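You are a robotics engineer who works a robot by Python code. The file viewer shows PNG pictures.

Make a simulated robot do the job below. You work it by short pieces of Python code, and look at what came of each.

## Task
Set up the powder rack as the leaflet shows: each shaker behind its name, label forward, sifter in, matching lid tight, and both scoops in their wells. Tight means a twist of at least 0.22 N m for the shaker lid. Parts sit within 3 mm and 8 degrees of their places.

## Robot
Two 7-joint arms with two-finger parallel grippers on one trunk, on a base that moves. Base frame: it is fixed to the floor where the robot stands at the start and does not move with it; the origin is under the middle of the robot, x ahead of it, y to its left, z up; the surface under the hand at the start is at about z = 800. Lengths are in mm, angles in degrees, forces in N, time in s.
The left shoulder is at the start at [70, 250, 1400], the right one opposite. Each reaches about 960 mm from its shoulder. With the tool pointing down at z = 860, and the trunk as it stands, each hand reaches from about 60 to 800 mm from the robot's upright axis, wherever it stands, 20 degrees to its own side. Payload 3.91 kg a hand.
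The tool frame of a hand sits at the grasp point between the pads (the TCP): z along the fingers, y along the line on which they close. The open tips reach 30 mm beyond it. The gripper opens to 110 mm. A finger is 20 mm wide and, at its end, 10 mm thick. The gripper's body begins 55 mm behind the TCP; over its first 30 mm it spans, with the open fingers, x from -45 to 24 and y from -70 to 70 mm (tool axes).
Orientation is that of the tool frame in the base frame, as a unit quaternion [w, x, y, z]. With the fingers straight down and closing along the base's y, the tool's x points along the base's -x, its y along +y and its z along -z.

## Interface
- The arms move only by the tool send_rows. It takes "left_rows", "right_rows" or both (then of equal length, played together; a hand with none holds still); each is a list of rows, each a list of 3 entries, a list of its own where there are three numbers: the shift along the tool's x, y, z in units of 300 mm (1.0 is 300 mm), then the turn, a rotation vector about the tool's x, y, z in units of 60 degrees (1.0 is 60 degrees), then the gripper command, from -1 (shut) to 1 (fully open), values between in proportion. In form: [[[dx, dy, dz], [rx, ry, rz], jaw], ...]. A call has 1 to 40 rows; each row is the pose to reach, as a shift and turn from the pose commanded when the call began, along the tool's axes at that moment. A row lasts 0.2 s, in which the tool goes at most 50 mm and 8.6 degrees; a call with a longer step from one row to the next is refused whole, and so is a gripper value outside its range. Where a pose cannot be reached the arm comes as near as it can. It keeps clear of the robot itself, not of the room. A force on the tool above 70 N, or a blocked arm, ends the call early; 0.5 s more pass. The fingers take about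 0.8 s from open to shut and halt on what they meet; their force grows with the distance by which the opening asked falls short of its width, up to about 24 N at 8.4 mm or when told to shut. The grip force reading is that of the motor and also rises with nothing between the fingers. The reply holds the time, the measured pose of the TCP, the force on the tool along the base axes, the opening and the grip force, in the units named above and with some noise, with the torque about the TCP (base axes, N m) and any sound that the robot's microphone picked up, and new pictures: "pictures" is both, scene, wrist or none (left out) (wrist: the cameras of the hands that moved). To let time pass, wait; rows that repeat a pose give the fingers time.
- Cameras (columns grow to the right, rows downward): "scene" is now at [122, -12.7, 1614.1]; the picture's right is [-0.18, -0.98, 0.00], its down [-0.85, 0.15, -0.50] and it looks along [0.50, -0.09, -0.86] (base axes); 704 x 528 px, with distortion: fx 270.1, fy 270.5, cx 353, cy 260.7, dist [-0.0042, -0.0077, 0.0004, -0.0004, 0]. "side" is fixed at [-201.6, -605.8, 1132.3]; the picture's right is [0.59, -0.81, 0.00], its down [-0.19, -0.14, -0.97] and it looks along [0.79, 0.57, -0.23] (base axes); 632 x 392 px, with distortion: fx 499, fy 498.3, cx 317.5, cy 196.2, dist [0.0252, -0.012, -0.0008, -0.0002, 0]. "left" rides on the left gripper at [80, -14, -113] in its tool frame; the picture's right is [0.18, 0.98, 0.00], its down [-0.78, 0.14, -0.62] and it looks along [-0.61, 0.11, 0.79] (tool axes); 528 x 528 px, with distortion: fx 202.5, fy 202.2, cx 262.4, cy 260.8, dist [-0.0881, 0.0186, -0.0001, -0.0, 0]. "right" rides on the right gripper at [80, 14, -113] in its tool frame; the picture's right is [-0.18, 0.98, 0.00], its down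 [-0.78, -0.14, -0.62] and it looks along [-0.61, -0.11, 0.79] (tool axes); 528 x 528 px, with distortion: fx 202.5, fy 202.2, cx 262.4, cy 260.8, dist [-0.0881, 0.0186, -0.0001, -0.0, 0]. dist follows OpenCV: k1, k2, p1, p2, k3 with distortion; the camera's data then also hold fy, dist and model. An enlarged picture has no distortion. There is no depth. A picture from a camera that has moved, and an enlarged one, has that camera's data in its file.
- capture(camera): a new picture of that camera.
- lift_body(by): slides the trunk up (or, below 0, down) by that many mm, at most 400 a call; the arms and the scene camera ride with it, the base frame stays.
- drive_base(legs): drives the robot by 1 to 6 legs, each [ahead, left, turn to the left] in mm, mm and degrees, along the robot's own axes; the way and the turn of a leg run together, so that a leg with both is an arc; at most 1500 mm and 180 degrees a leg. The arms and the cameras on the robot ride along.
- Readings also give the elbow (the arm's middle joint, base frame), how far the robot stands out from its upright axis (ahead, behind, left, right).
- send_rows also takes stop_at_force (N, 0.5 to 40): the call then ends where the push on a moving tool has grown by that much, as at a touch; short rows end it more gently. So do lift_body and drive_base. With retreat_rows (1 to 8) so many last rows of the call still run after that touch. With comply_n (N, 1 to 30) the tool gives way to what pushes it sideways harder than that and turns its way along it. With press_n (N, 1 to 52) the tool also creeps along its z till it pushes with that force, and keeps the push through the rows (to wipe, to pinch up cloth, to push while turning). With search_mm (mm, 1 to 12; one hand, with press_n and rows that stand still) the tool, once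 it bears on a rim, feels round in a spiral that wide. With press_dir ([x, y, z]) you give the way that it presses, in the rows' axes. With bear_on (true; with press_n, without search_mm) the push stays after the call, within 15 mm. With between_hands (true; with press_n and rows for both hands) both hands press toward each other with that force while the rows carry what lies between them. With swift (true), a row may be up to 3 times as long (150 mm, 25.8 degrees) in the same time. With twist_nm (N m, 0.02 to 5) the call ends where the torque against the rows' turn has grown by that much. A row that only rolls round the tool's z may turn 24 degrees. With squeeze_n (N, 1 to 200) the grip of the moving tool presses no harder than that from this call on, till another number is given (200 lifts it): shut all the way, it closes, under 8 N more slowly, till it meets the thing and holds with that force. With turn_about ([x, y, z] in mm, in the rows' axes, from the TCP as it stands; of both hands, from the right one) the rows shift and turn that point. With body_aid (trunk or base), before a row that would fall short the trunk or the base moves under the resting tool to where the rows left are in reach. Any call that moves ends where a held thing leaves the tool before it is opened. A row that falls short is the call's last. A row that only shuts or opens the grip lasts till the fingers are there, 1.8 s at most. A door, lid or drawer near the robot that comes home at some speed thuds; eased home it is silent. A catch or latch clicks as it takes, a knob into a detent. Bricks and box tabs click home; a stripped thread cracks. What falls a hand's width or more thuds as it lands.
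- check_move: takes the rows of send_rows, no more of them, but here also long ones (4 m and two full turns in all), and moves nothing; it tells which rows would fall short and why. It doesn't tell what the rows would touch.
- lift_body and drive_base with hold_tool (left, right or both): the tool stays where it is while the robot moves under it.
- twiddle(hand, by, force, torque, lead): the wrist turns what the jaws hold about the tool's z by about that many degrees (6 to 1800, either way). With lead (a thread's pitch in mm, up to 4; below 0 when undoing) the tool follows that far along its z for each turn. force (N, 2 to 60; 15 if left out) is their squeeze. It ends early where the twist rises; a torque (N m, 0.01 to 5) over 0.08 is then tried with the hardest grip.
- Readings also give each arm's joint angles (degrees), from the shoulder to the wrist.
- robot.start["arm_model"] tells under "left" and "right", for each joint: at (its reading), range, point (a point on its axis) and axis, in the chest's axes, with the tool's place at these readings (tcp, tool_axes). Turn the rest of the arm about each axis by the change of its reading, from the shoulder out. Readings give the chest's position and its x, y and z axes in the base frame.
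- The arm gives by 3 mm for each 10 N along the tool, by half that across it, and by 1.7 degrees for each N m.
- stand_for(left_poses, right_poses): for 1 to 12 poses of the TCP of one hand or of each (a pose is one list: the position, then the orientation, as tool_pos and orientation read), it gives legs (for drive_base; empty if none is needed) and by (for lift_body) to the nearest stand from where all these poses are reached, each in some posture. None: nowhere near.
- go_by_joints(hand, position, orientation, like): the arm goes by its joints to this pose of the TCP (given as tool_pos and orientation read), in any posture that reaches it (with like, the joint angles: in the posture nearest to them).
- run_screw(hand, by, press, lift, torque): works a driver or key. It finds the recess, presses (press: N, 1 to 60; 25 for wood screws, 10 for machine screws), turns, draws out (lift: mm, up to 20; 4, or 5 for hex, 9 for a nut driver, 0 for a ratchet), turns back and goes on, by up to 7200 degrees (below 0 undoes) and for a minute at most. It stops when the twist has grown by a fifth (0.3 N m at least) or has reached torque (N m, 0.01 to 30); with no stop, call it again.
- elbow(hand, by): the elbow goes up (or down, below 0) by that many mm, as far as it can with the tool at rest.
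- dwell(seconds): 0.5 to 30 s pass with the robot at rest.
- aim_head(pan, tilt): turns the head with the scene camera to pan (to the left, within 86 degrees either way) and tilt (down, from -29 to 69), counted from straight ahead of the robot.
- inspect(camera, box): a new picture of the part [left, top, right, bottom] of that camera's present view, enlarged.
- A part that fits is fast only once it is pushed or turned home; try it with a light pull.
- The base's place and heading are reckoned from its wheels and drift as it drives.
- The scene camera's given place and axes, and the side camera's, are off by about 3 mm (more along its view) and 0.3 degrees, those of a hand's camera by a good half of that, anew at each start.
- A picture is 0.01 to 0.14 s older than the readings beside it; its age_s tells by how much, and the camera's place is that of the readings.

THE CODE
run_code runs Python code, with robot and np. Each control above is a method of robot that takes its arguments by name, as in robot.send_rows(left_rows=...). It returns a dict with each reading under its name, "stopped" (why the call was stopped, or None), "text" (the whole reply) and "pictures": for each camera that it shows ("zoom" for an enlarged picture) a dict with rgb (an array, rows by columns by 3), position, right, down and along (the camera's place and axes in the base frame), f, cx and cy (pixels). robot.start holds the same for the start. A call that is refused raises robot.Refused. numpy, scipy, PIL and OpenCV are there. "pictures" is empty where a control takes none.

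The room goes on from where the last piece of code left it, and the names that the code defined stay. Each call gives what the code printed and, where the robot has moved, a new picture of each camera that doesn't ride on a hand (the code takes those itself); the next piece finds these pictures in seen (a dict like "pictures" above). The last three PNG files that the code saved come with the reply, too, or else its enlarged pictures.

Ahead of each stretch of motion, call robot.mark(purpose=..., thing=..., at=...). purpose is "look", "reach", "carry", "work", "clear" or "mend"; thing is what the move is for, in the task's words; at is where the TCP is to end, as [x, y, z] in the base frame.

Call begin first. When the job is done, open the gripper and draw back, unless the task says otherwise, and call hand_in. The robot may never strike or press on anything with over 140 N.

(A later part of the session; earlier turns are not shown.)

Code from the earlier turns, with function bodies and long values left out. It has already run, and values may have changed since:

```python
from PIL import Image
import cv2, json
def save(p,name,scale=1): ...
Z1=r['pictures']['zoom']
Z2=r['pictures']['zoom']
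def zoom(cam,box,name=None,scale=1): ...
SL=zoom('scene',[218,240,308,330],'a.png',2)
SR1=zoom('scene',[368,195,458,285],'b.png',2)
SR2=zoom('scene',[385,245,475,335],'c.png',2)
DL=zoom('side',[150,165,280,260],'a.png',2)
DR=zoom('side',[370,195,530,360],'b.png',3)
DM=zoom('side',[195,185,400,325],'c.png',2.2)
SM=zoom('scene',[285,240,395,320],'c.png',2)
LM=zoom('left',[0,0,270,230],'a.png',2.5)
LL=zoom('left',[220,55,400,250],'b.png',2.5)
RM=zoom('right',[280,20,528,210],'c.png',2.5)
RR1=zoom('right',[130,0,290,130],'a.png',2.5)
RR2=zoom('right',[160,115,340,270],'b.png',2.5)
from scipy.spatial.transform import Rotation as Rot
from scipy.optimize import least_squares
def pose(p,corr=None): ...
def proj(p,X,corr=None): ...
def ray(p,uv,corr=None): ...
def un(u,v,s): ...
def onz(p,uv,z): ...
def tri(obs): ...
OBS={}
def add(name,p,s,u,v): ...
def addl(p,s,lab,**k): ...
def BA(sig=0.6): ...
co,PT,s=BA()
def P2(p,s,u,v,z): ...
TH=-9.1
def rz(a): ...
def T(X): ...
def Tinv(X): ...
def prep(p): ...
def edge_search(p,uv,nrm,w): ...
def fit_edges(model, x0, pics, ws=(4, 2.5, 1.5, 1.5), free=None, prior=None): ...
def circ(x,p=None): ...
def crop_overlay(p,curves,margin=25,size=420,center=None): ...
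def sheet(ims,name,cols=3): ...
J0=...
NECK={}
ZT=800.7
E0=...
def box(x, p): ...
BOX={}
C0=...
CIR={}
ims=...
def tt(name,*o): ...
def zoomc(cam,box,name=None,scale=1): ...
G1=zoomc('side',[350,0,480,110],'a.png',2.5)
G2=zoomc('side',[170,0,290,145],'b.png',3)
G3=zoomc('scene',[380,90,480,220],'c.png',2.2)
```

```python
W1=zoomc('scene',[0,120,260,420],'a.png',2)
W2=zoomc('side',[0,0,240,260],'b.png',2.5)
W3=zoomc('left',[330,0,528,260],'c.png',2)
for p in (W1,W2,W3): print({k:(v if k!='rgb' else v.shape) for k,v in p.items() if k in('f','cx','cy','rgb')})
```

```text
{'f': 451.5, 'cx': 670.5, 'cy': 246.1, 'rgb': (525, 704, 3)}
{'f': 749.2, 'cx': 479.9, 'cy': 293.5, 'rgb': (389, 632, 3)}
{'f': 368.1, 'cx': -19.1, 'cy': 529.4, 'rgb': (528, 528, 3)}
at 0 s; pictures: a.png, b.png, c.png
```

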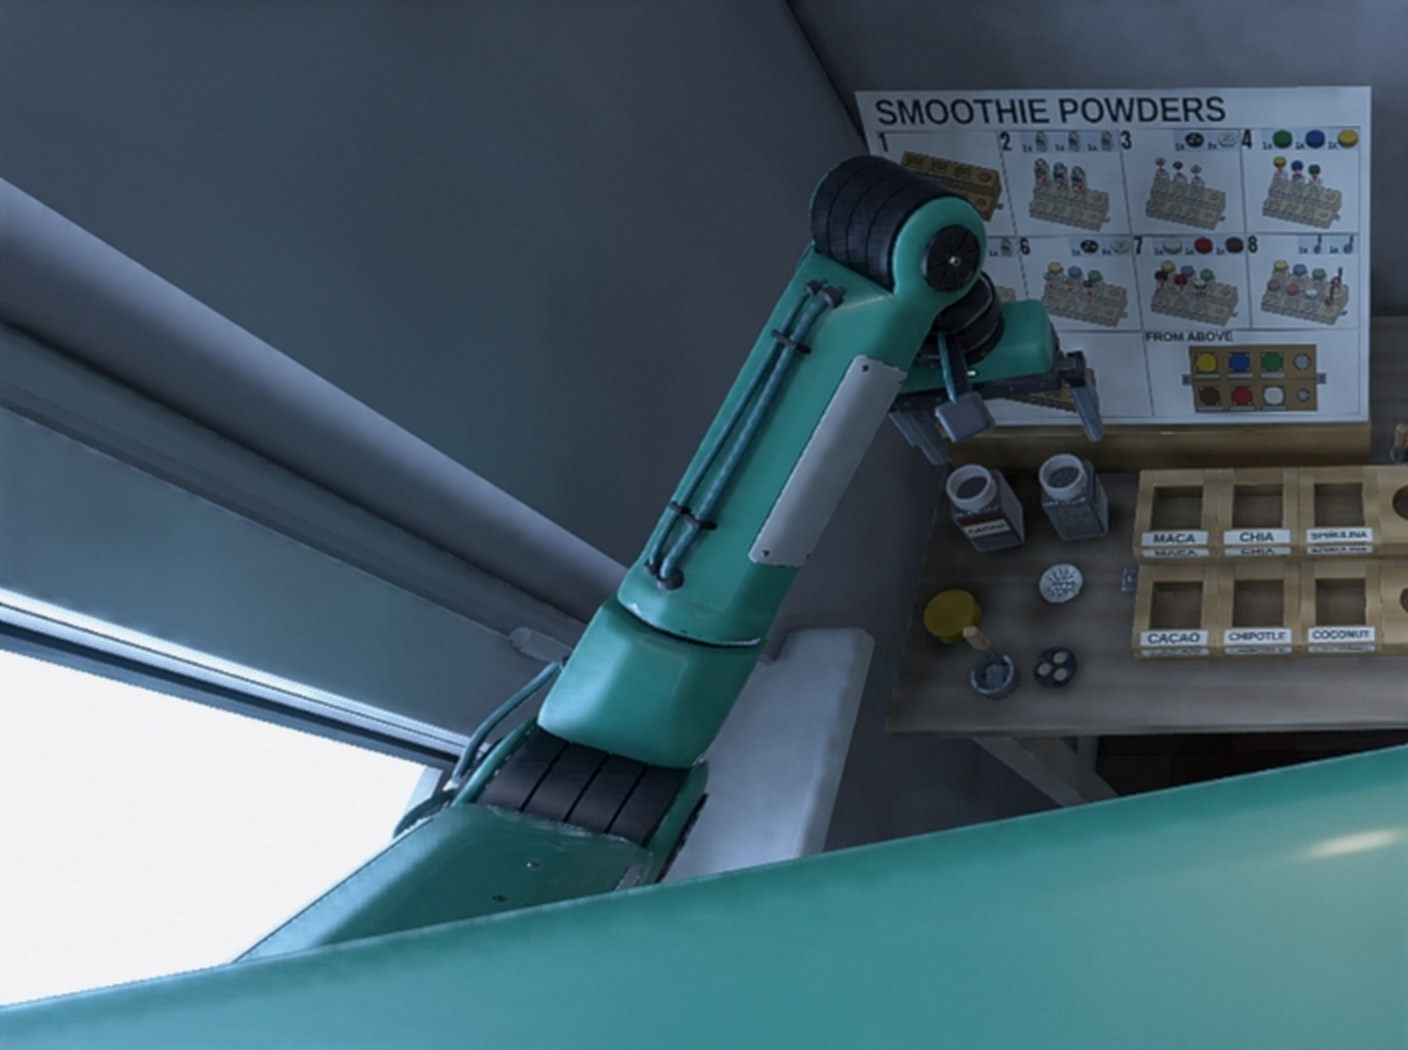

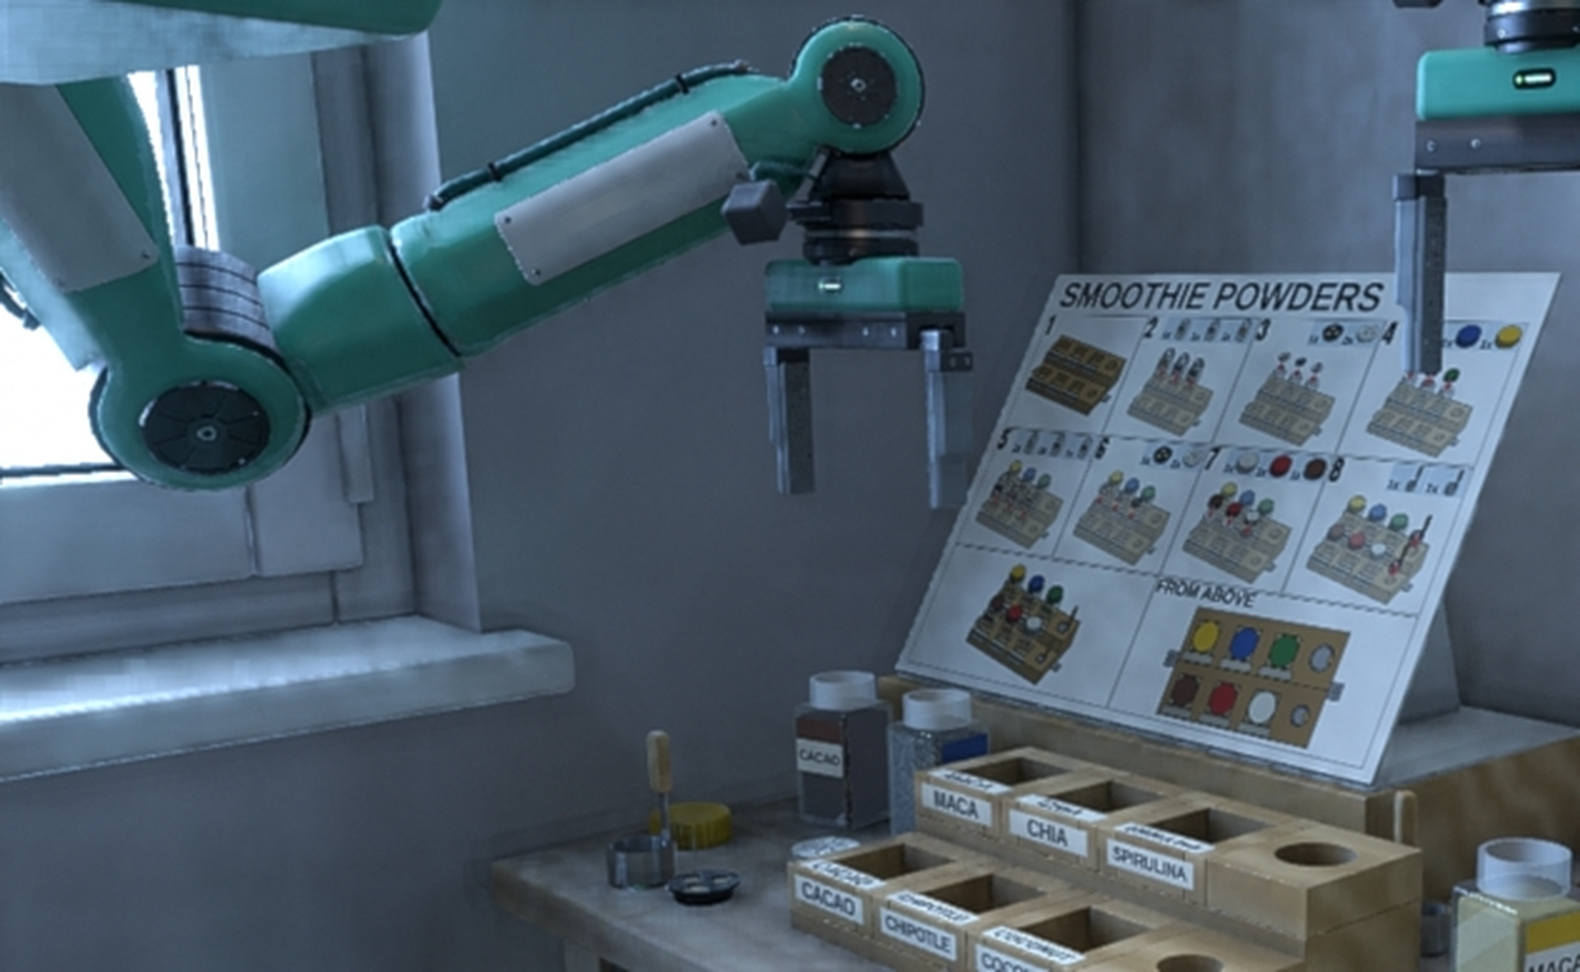

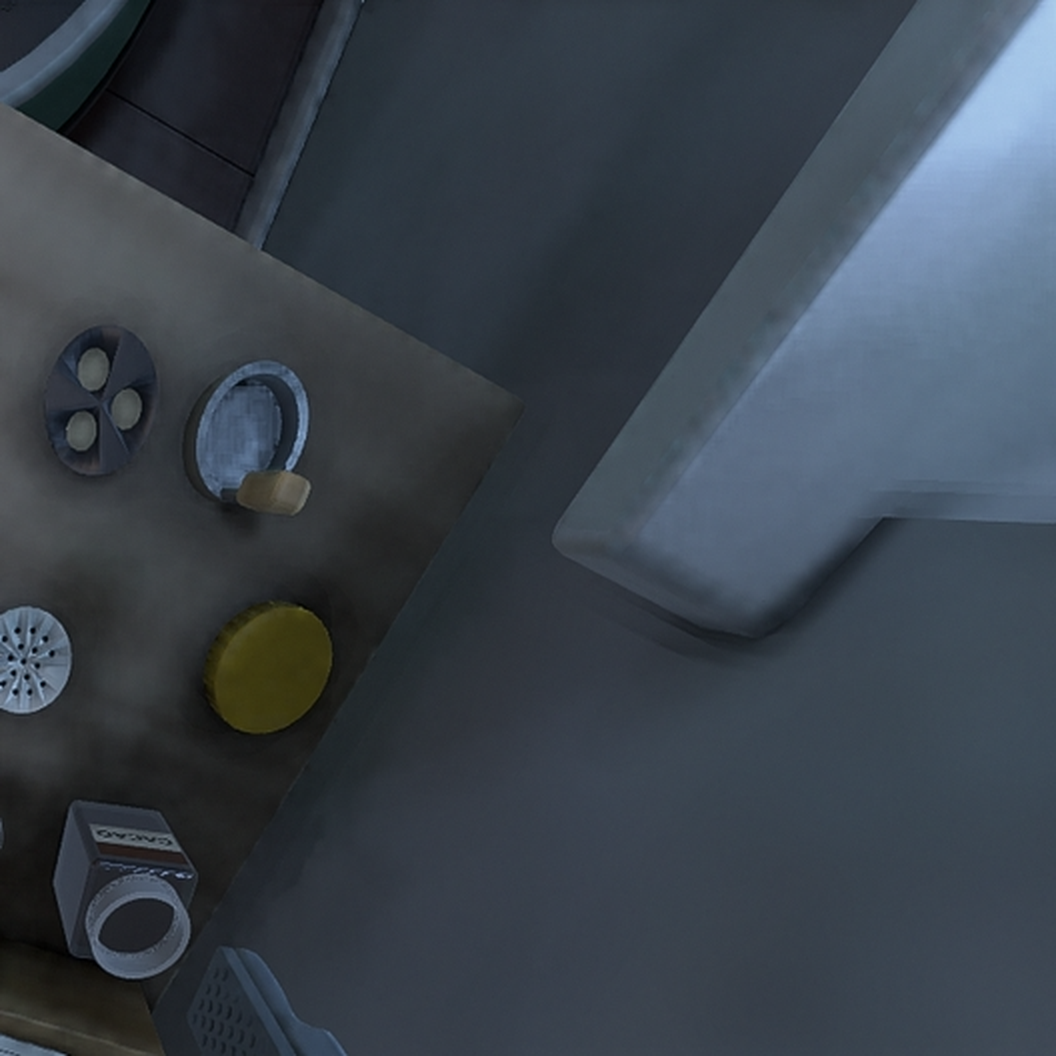

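```python
tt('reveal corner',(W1,2,775,662),(W2,2.5,481,632),(W3,2,885,517))
tt('sill wall end',(W1,2,790,631),(W2,2.5,522,629),(W3,2,760,637))
tt('sill tip bottom',(W1,2,874,643),(W2,2.5,573,688),(W3,2,553,540))
print('recess back',T(P2(W2,2.5,416,615,930)))
# sash bottom corner, assuming its plane
def onb(p,s,u,v,b):
    o,d=ray(p,un(u,v,s)); o2=T(o); d2=d@rz(TH); return o2+d2*(b-o2[1])/d2[1]
tt('hinge',(W1,2,515,640),(W2,2.5,355,410))
tt('glass corner',(W1,2,428,765),(W2,2.5,225,452))
tt('corner line',(W1,2,860,135),(W2,2.5,1079,100))
for b in (224,240,250): print(b,onb(W2,2.5,1079,100,b),onb(W1,2,826,70,b))
print('elbow',T([288.2,382.7,1091.2]),'shoulder',T([70,250,1400]),'axis',T([0,0,0]))
for k in NECK: print(k,T(NECK[k][:3]))
tt('leaf2 TL',(robot.start['pictures']['side']|{'cam':'side'},1,576,120),(G3,2.2,1076,745))
S0=robot.start['pictures']['scene']; S0['cam']='scene'; D0=robot.start['pictures']['side']; D0['cam']='side'
# hand outline in tool frame
tcp=np.array([542.3,-254.4,1125.3]); Rt=np.diag([-1.,1,-1])
for nm,o in {'rail corner':[(G1,2.5,433,402),(G3,2.2,543,893)],'screw':[(G1,2.5,476,345),(G3,2.2,584,863)],'tip':[(G1,2.5,440,882),(G3,2.2,470,1087)]}.items():
    X,e=tri([(p,un(u,v,s)) for p,s,u,v in o]); print(nm,(X-tcp)@Rt,e)
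```

```text
reveal corner [438.38 379.75 932.7 ] T [-40.2  255.78 932.7 ] [0.7 0.8 1.2]
sill wall end [464.69 373.86 930.45] T [-13.29 254.12 930.45] [1.1 2.9 2.9]
sill tip bottom [455.21 319.23 903.5 ] T [-14.01 198.68 903.5 ] [1.4 0.6 1. ]
recess back [-34.34 362.36 930.  ]
hinge [ 425.1   471.68 1060.93] T [ -67.85  344.46 1060.93] [1.6 1.6]
glass corner [ 363.72  520.68 1037.86] T [-136.21  383.13 1037.86] [6.4 6.4]
corner line [ 698.51  178.36 1228.23] T [ 248.51   98.07 1228.23] [41.3 41.3]
224 [ 411.93  224.   1262.26] [ 388.27  224.   1145.66]
240 [ 426.16  240.   1264.24] [ 414.99  240.   1127.34]
250 [ 435.06  250.   1265.48] [ 431.69  250.   1115.89]
elbow [-188.96  234.94 1091.2 ] shoulder [-383.42   69.4  1400.  ] axis [-413.   -188.52    0.  ]
cacao [143.23 153.02 893.04]
chia [152.87  68.87 892.9 ]
maca [ 139.43 -368.32  892.7 ]
spir [ 214.18 -429.79  892.59]
chip [ 320.3  -432.82  892.61]
coco [  45.77 -497.67  892.7 ]
leaf2 TL [ 680.42 -462.97 1056.29] T [ 332.08 -538.05 1056.29] [14.4 14.4]
rail corner [ 22.42  55.16 -56.05] [0.018218676518100593, 0.0182186765181541]
screw [ 23.09  46.52 -65.31] [0.1635347860765613, 0.16353478607665217]
tip [10.63 58.16 29.02] [0.5332605364651105, 0.5332605364648239]
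at 0 s; pictures: none, as the robot has not moved
```

```python
AM=robot.start['arm_model']
ST=dict(robot.start)
def fk(h,q,st=None):
    st=st or ST; m=AM[h]; R=np.eye(3); t=np.zeros(3); pts=[]; axs=[]
    for i in range(7):
        p=np.array(m['point'][i]); a=np.array(m['axis'][i]); a=a/np.linalg.norm(a)
        pts.append(R@p+t); axs.append(R@a)
        Ri=Rot.from_rotvec(a*np.radians(q[i]-m['at'][i])).as_matrix()
        t=t+R@(p-Ri@p); R=R@Ri
    C=np.array(st['chest axes']).T; c=np.array(st['chest position'])
    return C@(R@np.array(m['tcp'])+t)+c, C@R@np.array(m['tool_axes']).T, np.array(pts)@C.T+c, np.array(axs)@C.T
RD=np.diag([-1.,1,-1])
def Rpsi(psi): return rz(psi)@RD
def ik(h,pos,R,q0,j=None,val=None):
    def res(q):
        p,Rq,pts,_=fk(h,q); r=[*(p-pos),*(300*Rot.from_matrix(Rq@R.T).as_rotvec())]
        r+=list(0.002*(q-q0)) if j is None else [q[j]-val]
        return r
    s=least_squares(res,np.array(q0,float)); return s.x,fk(h,s.x)[2]
for h in ('left','right'):
    p,R,pts,_=fk(h,ST[h+'_joint angles']); print(p,ST[h+'_tool_pos'],pts[3],ST[h+'_elbow'])
for nm,pos,psi in (('chia',[599.3,164.4,881],-2.85),('yellow',[511.5,290.6,834],-9),('cacao',[603,249,881],2.7),('chiapocket',Tinv([125.5,-113.3,927]),-99)):
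    q=np.array(ST['left_joint angles'])
    q1,pts=ik('left',np.array(pos),Rpsi(psi),q); print(nm,'min-change',q1,'elbowT',T(pts[3]))
    for v in (-50,-35,-20,0,15):
        q2,pts=ik('left',np.array(pos),Rpsi(psi),q1,2,v); print('   ',q2,'elbowT',T(pts[3]))
def qR(q): return Rot.from_quat([q[1],q[2],q[3],q[0]]).as_matrix()
CMD={h:(np.array(ST[h+'_tool_pos'],float),qR(ST[h+'_orientation'])) for h in('left','right')}
def row(h,pos,R,jaw):
    p0,R0=CMD[h]
    return [list(map(float,R0.T@(np.asarray(pos)-p0)/300)),list(map(float,np.degrees(Rot.from_matrix(R0.T@R).as_rotvec())/60)),float(jaw)]
r=robot.check_move(left_rows=[row('left',[599.3,164.4,960],Rpsi(-2.85),0.2),row('left',[599.3,164.4,881],Rpsi(-2.85),0.2)])
print(r)
```

```text
[ 550.88  168.61 1047.11] [553.9, 167.9, 1043.4] [ 287.34  385.5  1092.17] [288.2, 382.7, 1091.2]
[ 538.92 -252.15 1128.92] [542.3, -254.4, 1125.3] [ 296.37 -496.35 1181.02] [294.0, -495.4, 1178.5]
chia min-change [ 31.02  17.15 -41.01  76.66  31.95 -91.6   29.99] elbowT [-190.51  207.96 1077.71]
    [ 35.28  21.11 -50.    76.66  39.18 -88.07  34.93] elbowT [-177.28  234.7  1099.08]
    [ 28.49  14.04 -35.    76.66  26.69 -93.69  26.26] elbowT [-198.34  186.91 1065.1 ]
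    [ 23.58   4.72 -20.    76.66  12.1  -97.46  15.54] elbowT [-212.48  124.1  1042.43]
    [ 21.02  -9.84   0.    76.65  -9.27 -97.86  -0.56] elbowT [-214.25   28.09 1040.05]
    [ 22.48 -20.55  15.    76.65 -24.43 -94.47 -11.77] elbowT [-201.94  -38.01 1060.37]
yellow min-change [ 16.87  32.86 -36.54  88.16  36.38 -84.16  20.01] elbowT [-302.47  292.93 1077.77]
    [ 23.95  38.96 -50.    88.16  44.   -78.34  26.96] elbowT [-280.83  329.33 1112.96]
    [ 16.16  32.02 -35.    88.16  35.39 -84.81  19.1 ] elbowT [-304.68  287.83 1073.78]
    [ 10.41  22.18 -20.    88.16  24.26 -90.77   8.73] elbowT [-321.14  226.76 1037.35]
    [  7.36   5.3   -0.    88.16   5.28 -95.52  -9.16] elbowT [-318.97  117.97 1008.32]
    [  9.1   -7.96  15.    88.15 -10.   -94.92 -23.62] elbowT [-294.32   33.58 1011.95]
cacao min-change [ 29.04  23.57 -35.8   77.38  34.58 -90.54  28.54] elbowT [-214.7   248.44 1084.06]
    [ 35.49  29.78 -50.    77.38  45.06 -84.69  35.56] elbowT [-198.67  287.63 1119.43]
    [ 28.72  23.16 -35.    77.38  33.94 -90.85  28.09] elbowT [-215.45  245.82 1082.2 ]
    [ 23.82  14.24 -20.    77.38  20.58 -95.83  18.44] elbowT [-225.29  188.52 1052.16]
    [ 21.26  -0.2   -0.    77.38  -0.18 -98.64   2.75] elbowT [-221.2    94.83 1035.26]
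    [ 22.72 -11.21  15.    77.37 -15.97 -96.95  -9.22] elbowT [-203.96   25.34 1045.38]
chiapocket min-change [ 42.07   9.72 -65.09  81.28  41.42 -93.19 -39.75] elbowT [-121.86  162.45 1111.5 ]
    [ 32.58   3.71 -50.    81.28  27.03 -99.98 -49.77] elbowT [-161.27  116.6  1070.53]
    [  24.44   -5.2   -35.     81.28   10.09 -104.13  -62.38] elbowT [-198.49   51.63 1045.83]
    [  18.39  -16.64  -20.     81.28   -8.74 -104.3   -76.71] elbowT [-227.55  -27.39 1044.85]
    [ 15.15 -33.35  -0.    81.28 -32.38 -97.82 -94.16] elbowT [-243.03 -129.95 1083.44]
    [  17.    -44.31   15.     81.28  -46.13  -90.26 -103.41] elbowT [-237.58 -185.65 1129.22]
{'stopped': None, 'text': 'every row is in reach', 'every row is in reach': '', 'pictures': {}}
at 0 s; pictures: scene, side
```

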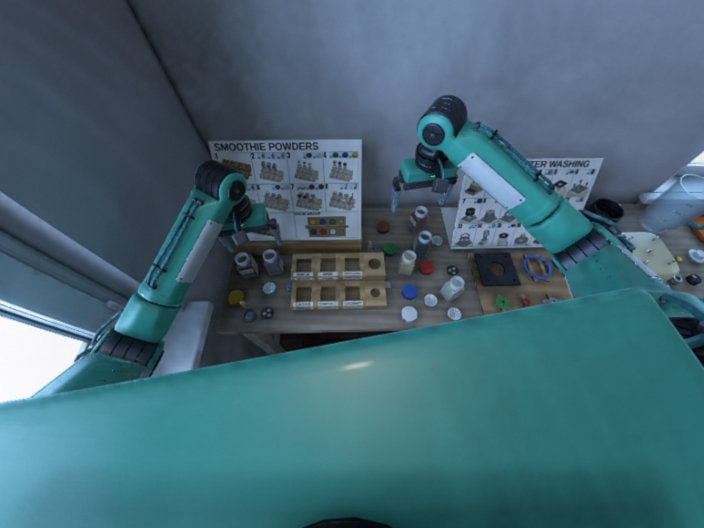

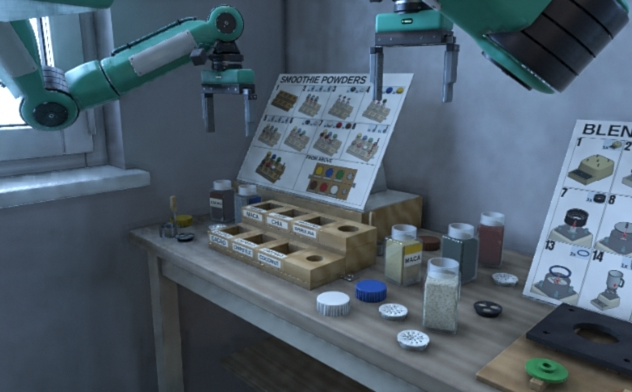

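```python
from scipy.spatial.transform import Slerp
def psi_of(R,near=0):
    a=np.degrees(np.arctan2(-R[0,1],R[1,1])); return a+360*np.round((near-a)/360)
PSI={'left':0.,'right':0.}; WID={'left':110.,'right':110.}
LOG=[]
def plan(h,wps,v=42,w=8.0,blend=30,vend=8,vstart=14):
    """wps: list of (pos, psi, width); rounded corners, eased ends. returns list of (pos,psi,width)"""
    P=[np.r_[CMD[h][0],PSI[h],WID[h]]]+[np.r_[np.asarray(p,float),a,wd] for p,a,wd in wps]
    pts=[P[0]]
    for i in range(1,len(P)-1):
        a,b,c=P[i-1],P[i],P[i+1]; la=max(np.linalg.norm((b-a)[:3]),1e-6); lc=max(np.linalg.norm((c-b)[:3]),1e-6)
        bl=blend[i-1] if hasattr(blend,'__len__') else blend
        s=b+(a-b)*min(bl/la,0.5 if i>1 else 0.9); e=b+(c-b)*min(bl/lc,0.5 if i<len(P)-2 else 0.9)
        for t in np.linspace(0,1,40)[1:]: pts.append(pts[-1]*0+ (pts0:=None) if False else pts[-1]) if False else None
        st=pts[-1]
        pts+=[st+(s-st)*t for t in np.linspace(0,1,60)[1:]]
        pts+=[(1-t)**2*s+2*t*(1-t)*b+t*t*e for t in np.linspace(0,1,40)[1:]]
    st=pts[-1]; pts+=[st+(P[-1]-st)*t for t in np.linspace(0,1,60)[1:]]
    pts=np.array(pts); d=np.diff(pts,axis=0)
    ds=np.maximum(np.maximum(np.linalg.norm(d[:,:3],axis=1),np.abs(d[:,3])*v/w),1e-9)
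    s=np.r_[0,np.cumsum(ds)]; sm=(s[1:]+s[:-1])/2; acc=13.
    vel=np.minimum(v,np.minimum(np.sqrt(vstart**2*0.5+2*acc*sm),np.sqrt(vend**2*0.5+2*acc*0.6*(s[-1]-sm))))
    t=np.r_[0,np.cumsum(ds/vel)]; n=max(1,int(np.ceil(t[-1])))
    tt_=np.linspace(0,t[-1],n+1)[1:]
    out=np.stack([np.interp(tt_,t,pts[:,k]) for k in range(5)],1)
    return [(o[:3],o[3],o[4]) for o in out]
def meas(h,r=None):
    r=r or ST; return np.array(r[h+'_tool_pos'],float),qR(r[h+'_orientation'])
def show(r,hs):
    for h in hs:
        p,R=meas(h,r); e=np.degrees(Rot.from_matrix(R@Rpsi(PSI[h]).T).as_rotvec())
        print(h,'pos',p,'T',T(p),'err',p-CMD[h][0],'rot err',e,'psi',round(PSI[h],1),'w',r[h+'_width'],'grip',r[h+'_grip_force'],'F',r[h+'_wrist_force'],'M',r[h+'_wrist_torque'])
        print('   q',r[h+'_joint angles'],'elbowT',T(r[h+'_elbow']))
    known=('left_','right_','time_s','trunk','robot x','stands','chest','head','pictures','text','stopped')
    print('t',r['time_s'],'stopped:',r['stopped'],{k:v for k,v in r.items() if not k.startswith(known)},r['chest position'],r['robot x, y, heading'])
def upd(r):
    ST.update({k:v for k,v in r.items() if k!='pictures'}); LOG.append({k:v for k,v in r.items() if k!='pictures'})
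def sync(h):
    p,R=meas(h); CMD[h]=(p,R); PSI[h]=psi_of(R,PSI[h])
def send(L=None,Rr=None,quiet=False,**kw):
    tr={h:t for h,t in (('left',L),('right',Rr)) if t}; n=max(len(t) for t in tr.values())
    tr={h:list(t)+[t[-1]]*(n-len(t)) for h,t in tr.items()}
    for i in range(0,n,40):
        a={h+'_rows':[row(h,p,Rpsi(s),np.clip(wd/55-1,-1,1)) for p,s,wd in t[i:i+40]] for h,t in tr.items()}
        r=robot.send_rows(**a,**kw); upd(r)
        for h,t in tr.items():
            p,s,wd=t[i:i+40][-1]; CMD[h]=(np.array(p,float),Rpsi(s)); PSI[h]=s; WID[h]=wd
        if r['stopped']: break
    if not quiet: show(r,tr)
    if r['stopped']:
        for h in tr: sync(h)
    return r
def mark(purpose,thing,at): robot.mark(purpose=purpose,thing=thing,at=[float(round(x,1)) for x in at])
def box_of(cam,X,half):
    p={'scene':S0,'side':D0}.get(cam)
    if p is None: p=robot.capture(camera=cam)['pictures'][cam]; p['cam']=cam
    c=proj(p,X); H,W=p['rgb'].shape[:2]; hx=half*W/H
    c=np.clip(c,[hx,half],[W-hx,H-half])
    return [int(c[0]-hx),int(c[1]-half),int(c[0]+hx),int(c[1]+half)]
def look(cam,X,half=None,name=None,scale=1.5):
    half=half or {'scene':44,'side':36}.get(cam,70)
    return zoomc(cam,box_of(cam,X,half),name,scale)
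JAR={k:(np.array([(BOX[k][0]+NECK[k][0])/2,(BOX[k][1]+NECK[k][1])/2]),BOX[k][3]) for k in BOX}
c,yaw=JAR['chia']
tr=plan('left',[([c[0],c[1],975],yaw,66),([c[0],c[1],940],yaw,64)])
for t in tr: print(t)
mark('reach','CHIA shaker',[c[0],c[1],881])
r=send(L=tr)
A1=look('left',[c[0],c[1],870],80,'a.png',2)
A2=look('side',[c[0],c[1],915],36,'b.png')
A3=look('scene',[c[0],c[1],915],44,'c.png')
```

```text
(array([ 562.07,  167.28, 1031.09]), np.float64(-0.5123310068848648), np.float64(102.08100260607448))
(array([ 576.42,  166.19, 1009.47]), np.float64(-1.4120177515742804), np.float64(88.17472543213424))
(array([591.05, 165.08, 984.82]), np.float64(-2.329442564944405), np.float64(73.84511382156707))
(array([597.57, 164.58, 963.83]), np.float64(-2.738339386607319), np.float64(66.88702911820232))
(array([599.23, 164.45, 948.62]), np.float64(-2.8426625197050637), np.float64(64.54861665103165))
(array([599.3 , 164.45, 940.  ]), np.float64(-2.846643732983917), np.float64(64.0))
left pos [597.4 163.5 941.7] T [151.02  67.4  941.7 ] err [-1.9  -0.95  1.7 ] rot err [-0.12 -0.34 -0.02] psi -2.8 w 64.6 grip 0.1 F [0.3, -0.6, -0.4] M [0.0, 0.03, 0.03]
   q [35.3, 21.9, -44.8, 85.4, 38.9, -97.2, 36.0] elbowT [-175.85  237.85 1101.3 ]
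t 2.4 stopped: None {"left joints allow a turn about the tool's z of": [220.0, -170.0]} [5.8, 0.2, 1400.1] [0.4, -3.0, -0.0]
at 2 s; pictures: scene, side, a.png, b.png, c.png
```

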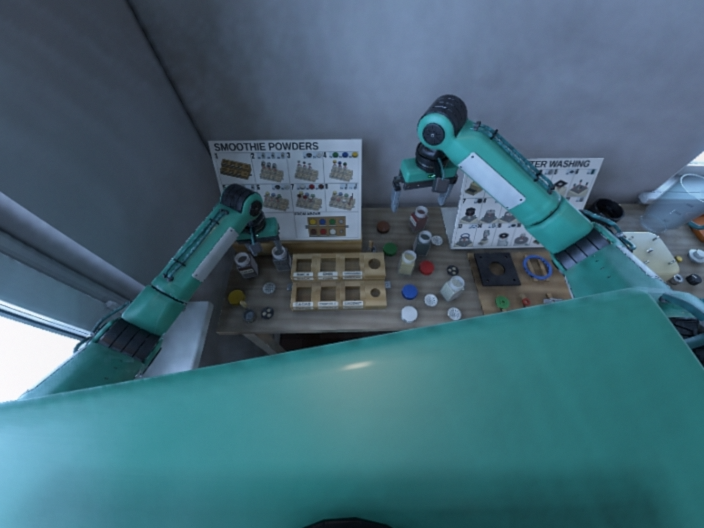

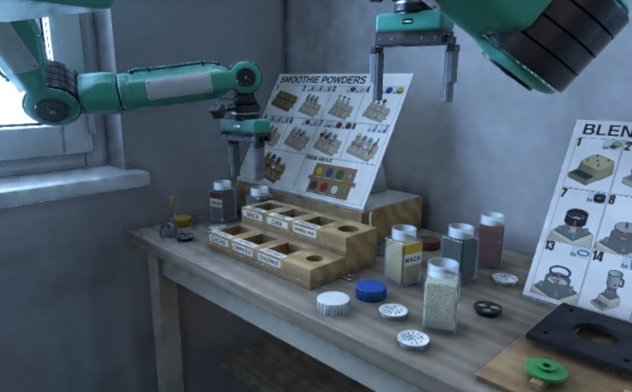

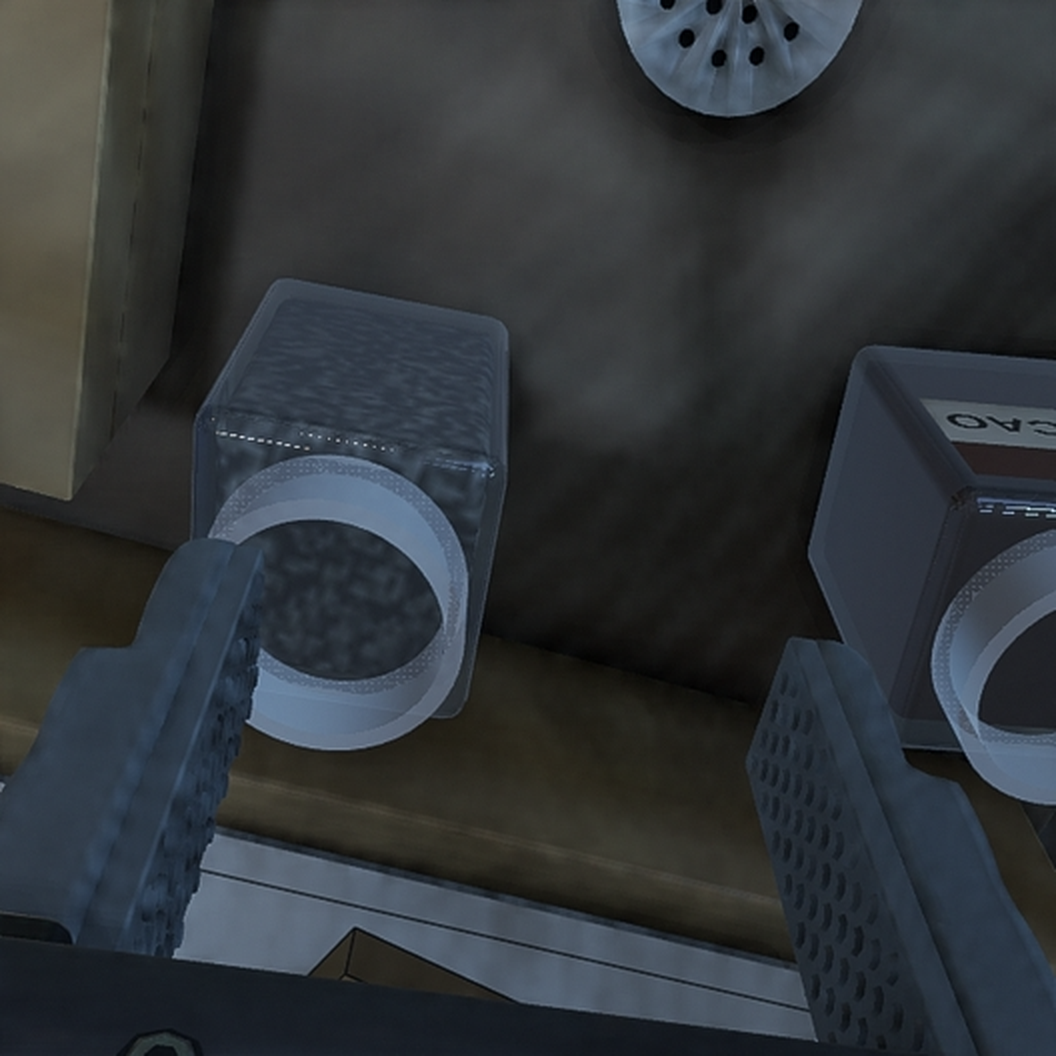

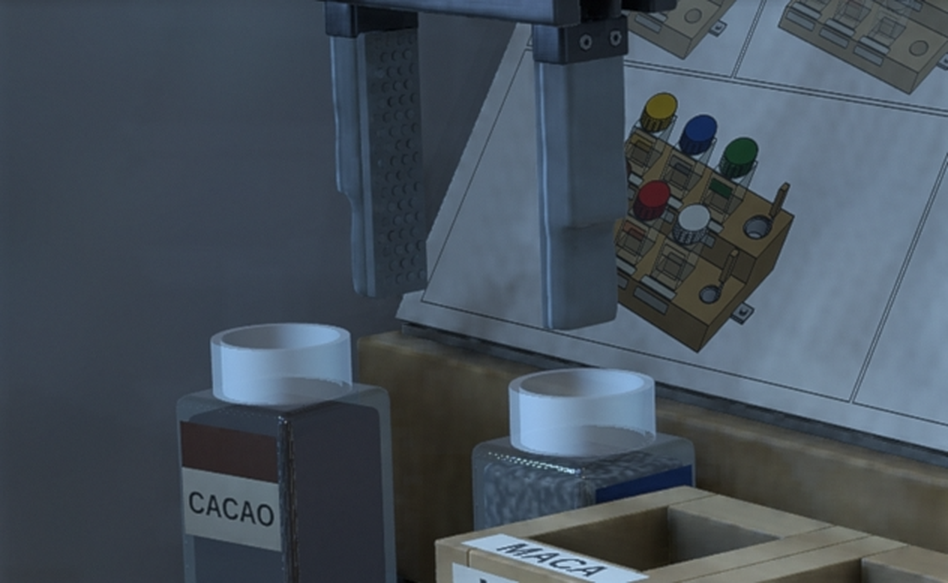

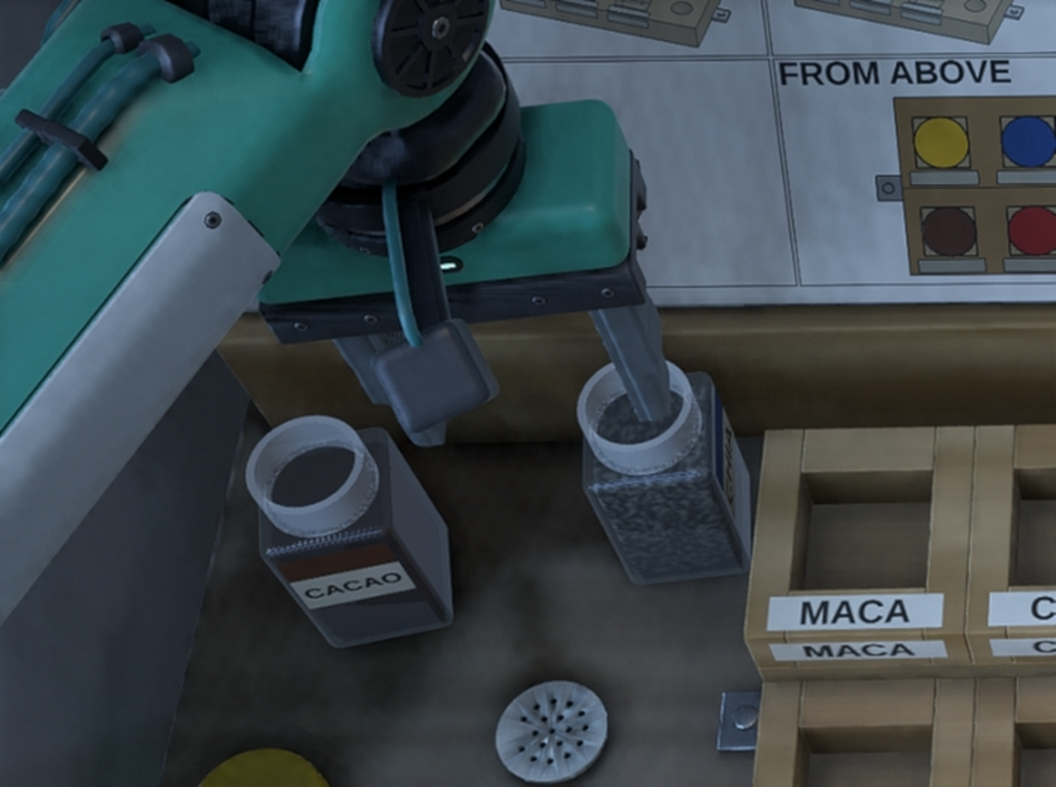

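```python
def finger_pts(h,st=None):
    st=st or ST; p,R=meas(h,st); w=st[h+'_width']/2; out=[]
    for s in (-1,1):
        for x in (-10,10):
            out+=[[x,s*w,z] for z in np.linspace(-40,30,15)]
        out+=[[x,s*w,30] for x in np.linspace(-10,10,6)]
    return np.array(out)@R.T+p
def overlay(p,curves,name,s=2):
    im=cv2.resize(p['rgb'],None,fx=s,fy=s,interpolation=cv2.INTER_CUBIC); im=(255*(im/255.)**0.8).astype(np.uint8)
    cols=[(255,40,40),(40,255,40),(255,255,0),(255,0,255),(0,255,255)]
    for i,cu in enumerate(curves):
        for q in (proj(p,cu)+.5)*s-.5:
            if np.all(np.abs(q)<5000): cv2.circle(im,(int(q[0]*16),int(q[1]*16)),20,cols[i%5],-1,cv2.LINE_AA,4)
    Image.fromarray(im).save(name)
cv=[finger_pts('left'),circ(NECK['chia'])[0],circ(NECK['cacao'])[0]]
overlay(A1,cv,'a.png'); overlay(A2,cv,'b.png'); overlay(A3,cv,'c.png')
print(A1['position'],A3['position']); print(r['text'])
```

```text
[ 516.2  152.1 1055.4] [ 122.2  -12.7 1613.7]
time_s: 2.4
left_tool_pos: [597.4, 163.5, 941.7]
left_orientation: [0.003, 0.025, 1.0, -0.001]
left_wrist_force: [0.3, -0.6, -0.4]
left_wrist_torque: [0.0, 0.03, 0.03]
left_width: 64.6
left_grip_force: 0.1
left_joint angles: [35.3, 21.9, -44.8, 85.4, 38.9, -97.2, 36.0]
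left_elbow: [301.6, 383.5, 1101.3]
right_tool_pos: [542.5, -254.8, 1125.3]
right_orientation: [-0.001, 0.0, 1.0, 0.0]
right_wrist_force: [-0.5, 0.2, -0.4]
right_wrist_torque: [0.0, 0.01, 0.0]
right_width: 110.3
right_grip_force: 0.1
right_joint angles: [43.1, 40.0, -40.1, 109.9, 60.5, -113.3, 48.1]
right_elbow: [294.0, -495.4, 1178.5]
left joints allow a turn about the tool's z of: [220.0, -170.0]
trunk travel left (down, up): [-835.0, 105.0]
robot x, y, heading: [0.4, -3.0, -0.0]
stands out: [653.0, 290.0, 472.0, 584.0]
chest position: [5.8, 0.2, 1400.1]
chest axes: [[1.0, 0.0, -0.0038], [0.0, 1.0, 0.0005], [0.0038, -0.0005, 1.0]]
head pan, tilt: [-10.3, 59.5]
at 2 s; pictures: a.png, b.png, c.png
```

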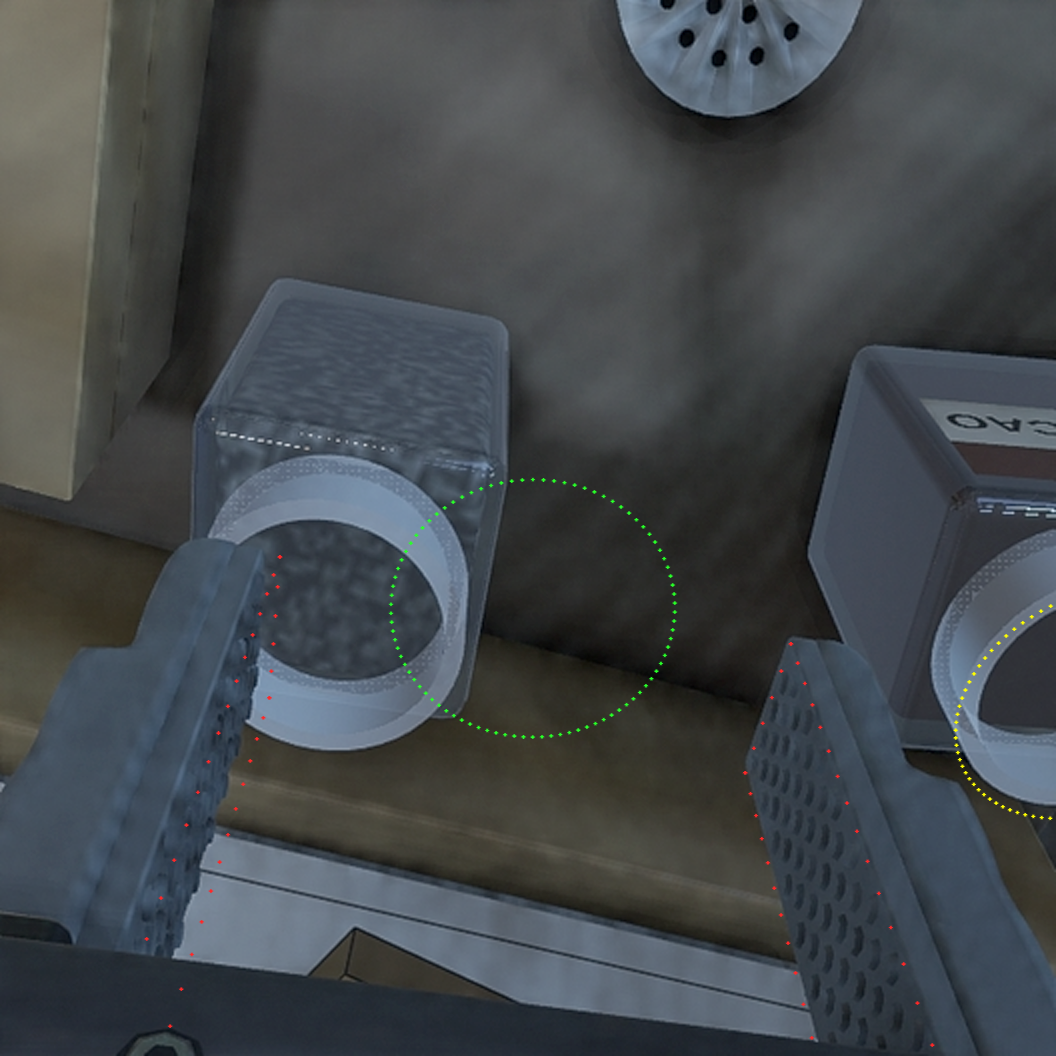

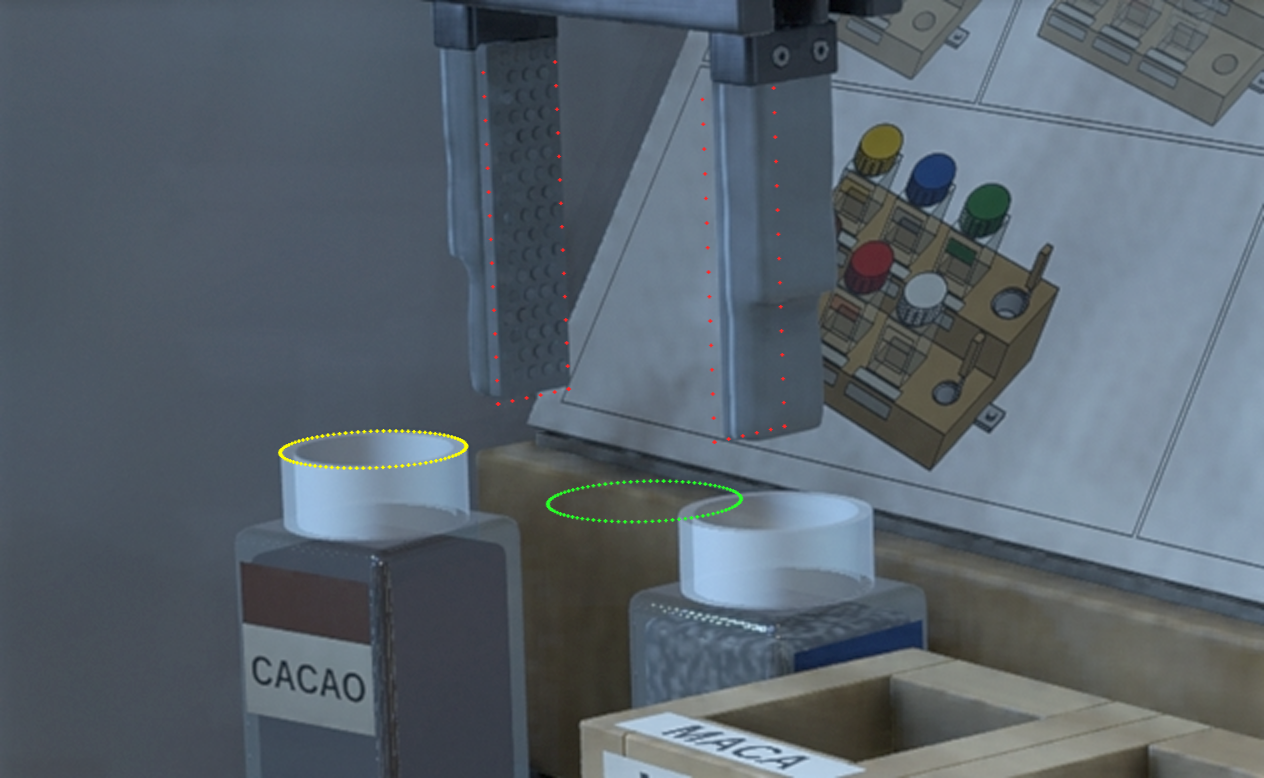

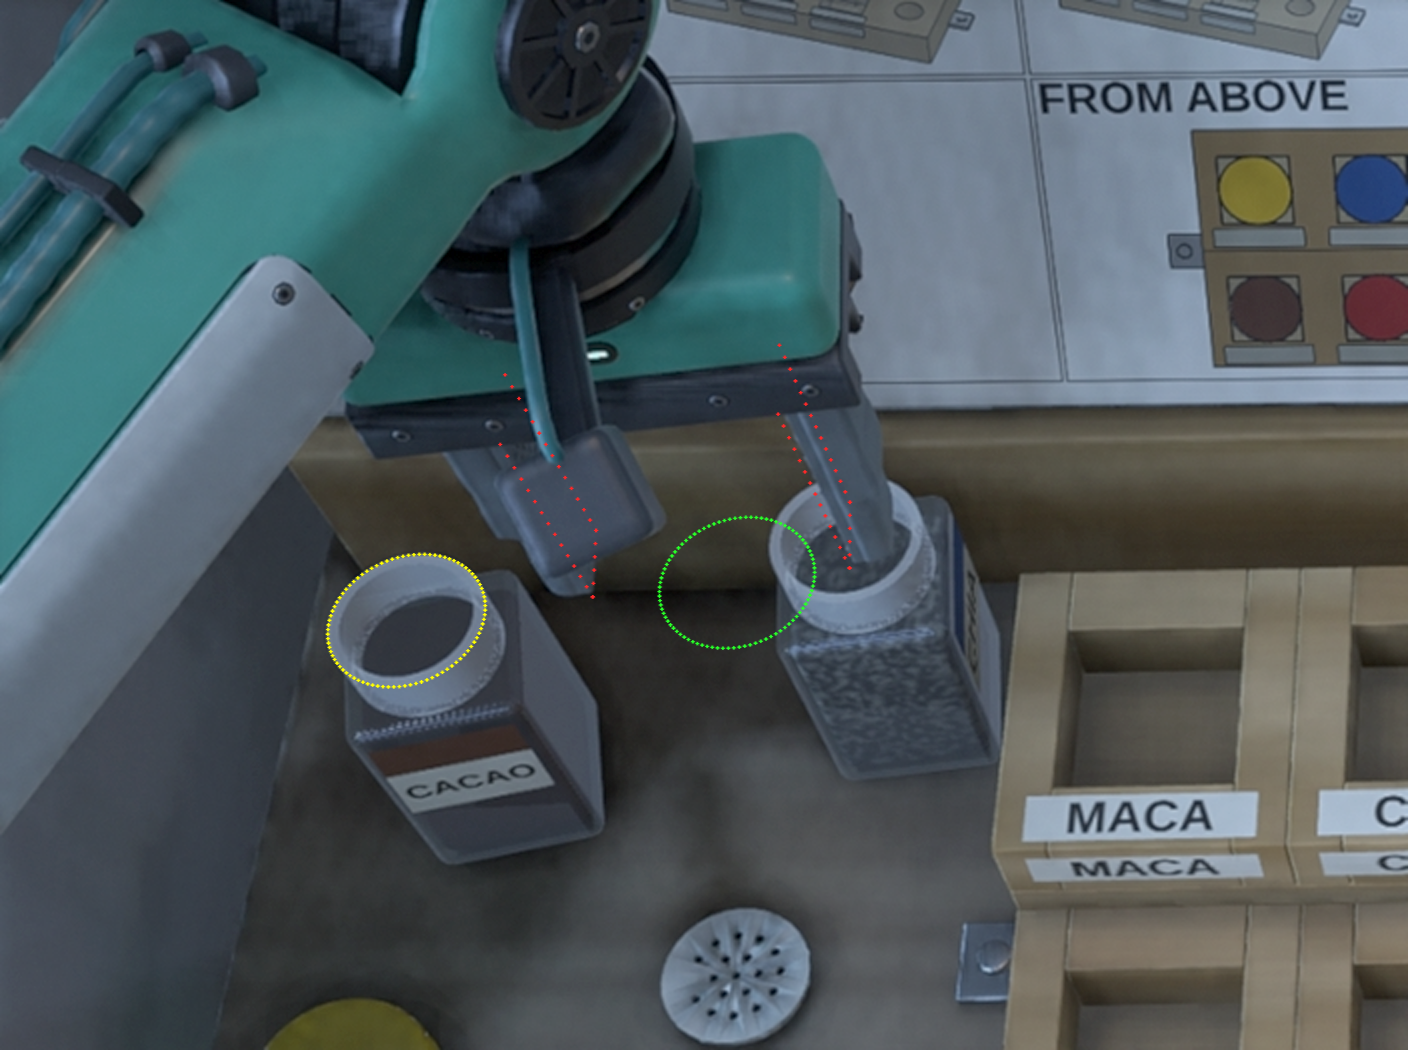

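```python
rr=robot.capture(camera='scene'); print({k:v for k,v in rr.items() if k!='pictures'})
S1=rr['pictures']['scene']; S1['cam']='scene'
d=np.abs(S1['rgb'].astype(int)-S0['rgb'].astype(int)).sum(-1)
Image.fromarray(np.clip(d*3,0,255).astype(np.uint8)[180:345,205:490]).resize((1140,660)).save('a.png')
X,e=tri([(A1,un(337,632,2)),(A2,un(776,511,2)),(A3,un(847,541,2))]); print(X,e)
for ps in ([A2,A3],[A1],[A1,A2,A3]):
    x,m=fit_edges(circ,[*X,20.05],ps,ws=(4,2,1.5,1),free=[0,1,2]); print(x,m)
A4=look('left',[560,150,850],130,'b.png',2)
```

```text
{'stopped': None, 'text': 'taken', 'taken': ''}
[607.19 136.21 892.28] [1.5217110938826577, 1.288581487564807, 0.32380720133354984]
[608.26 136.07 892.78  20.05] 0.22594269289706123
[606.54 135.6  891.81  20.05] 0.2015555472741097
[608.4  136.18 892.72  20.05] 0.34284745486539003
at 2 s; pictures: a.png, b.png
```

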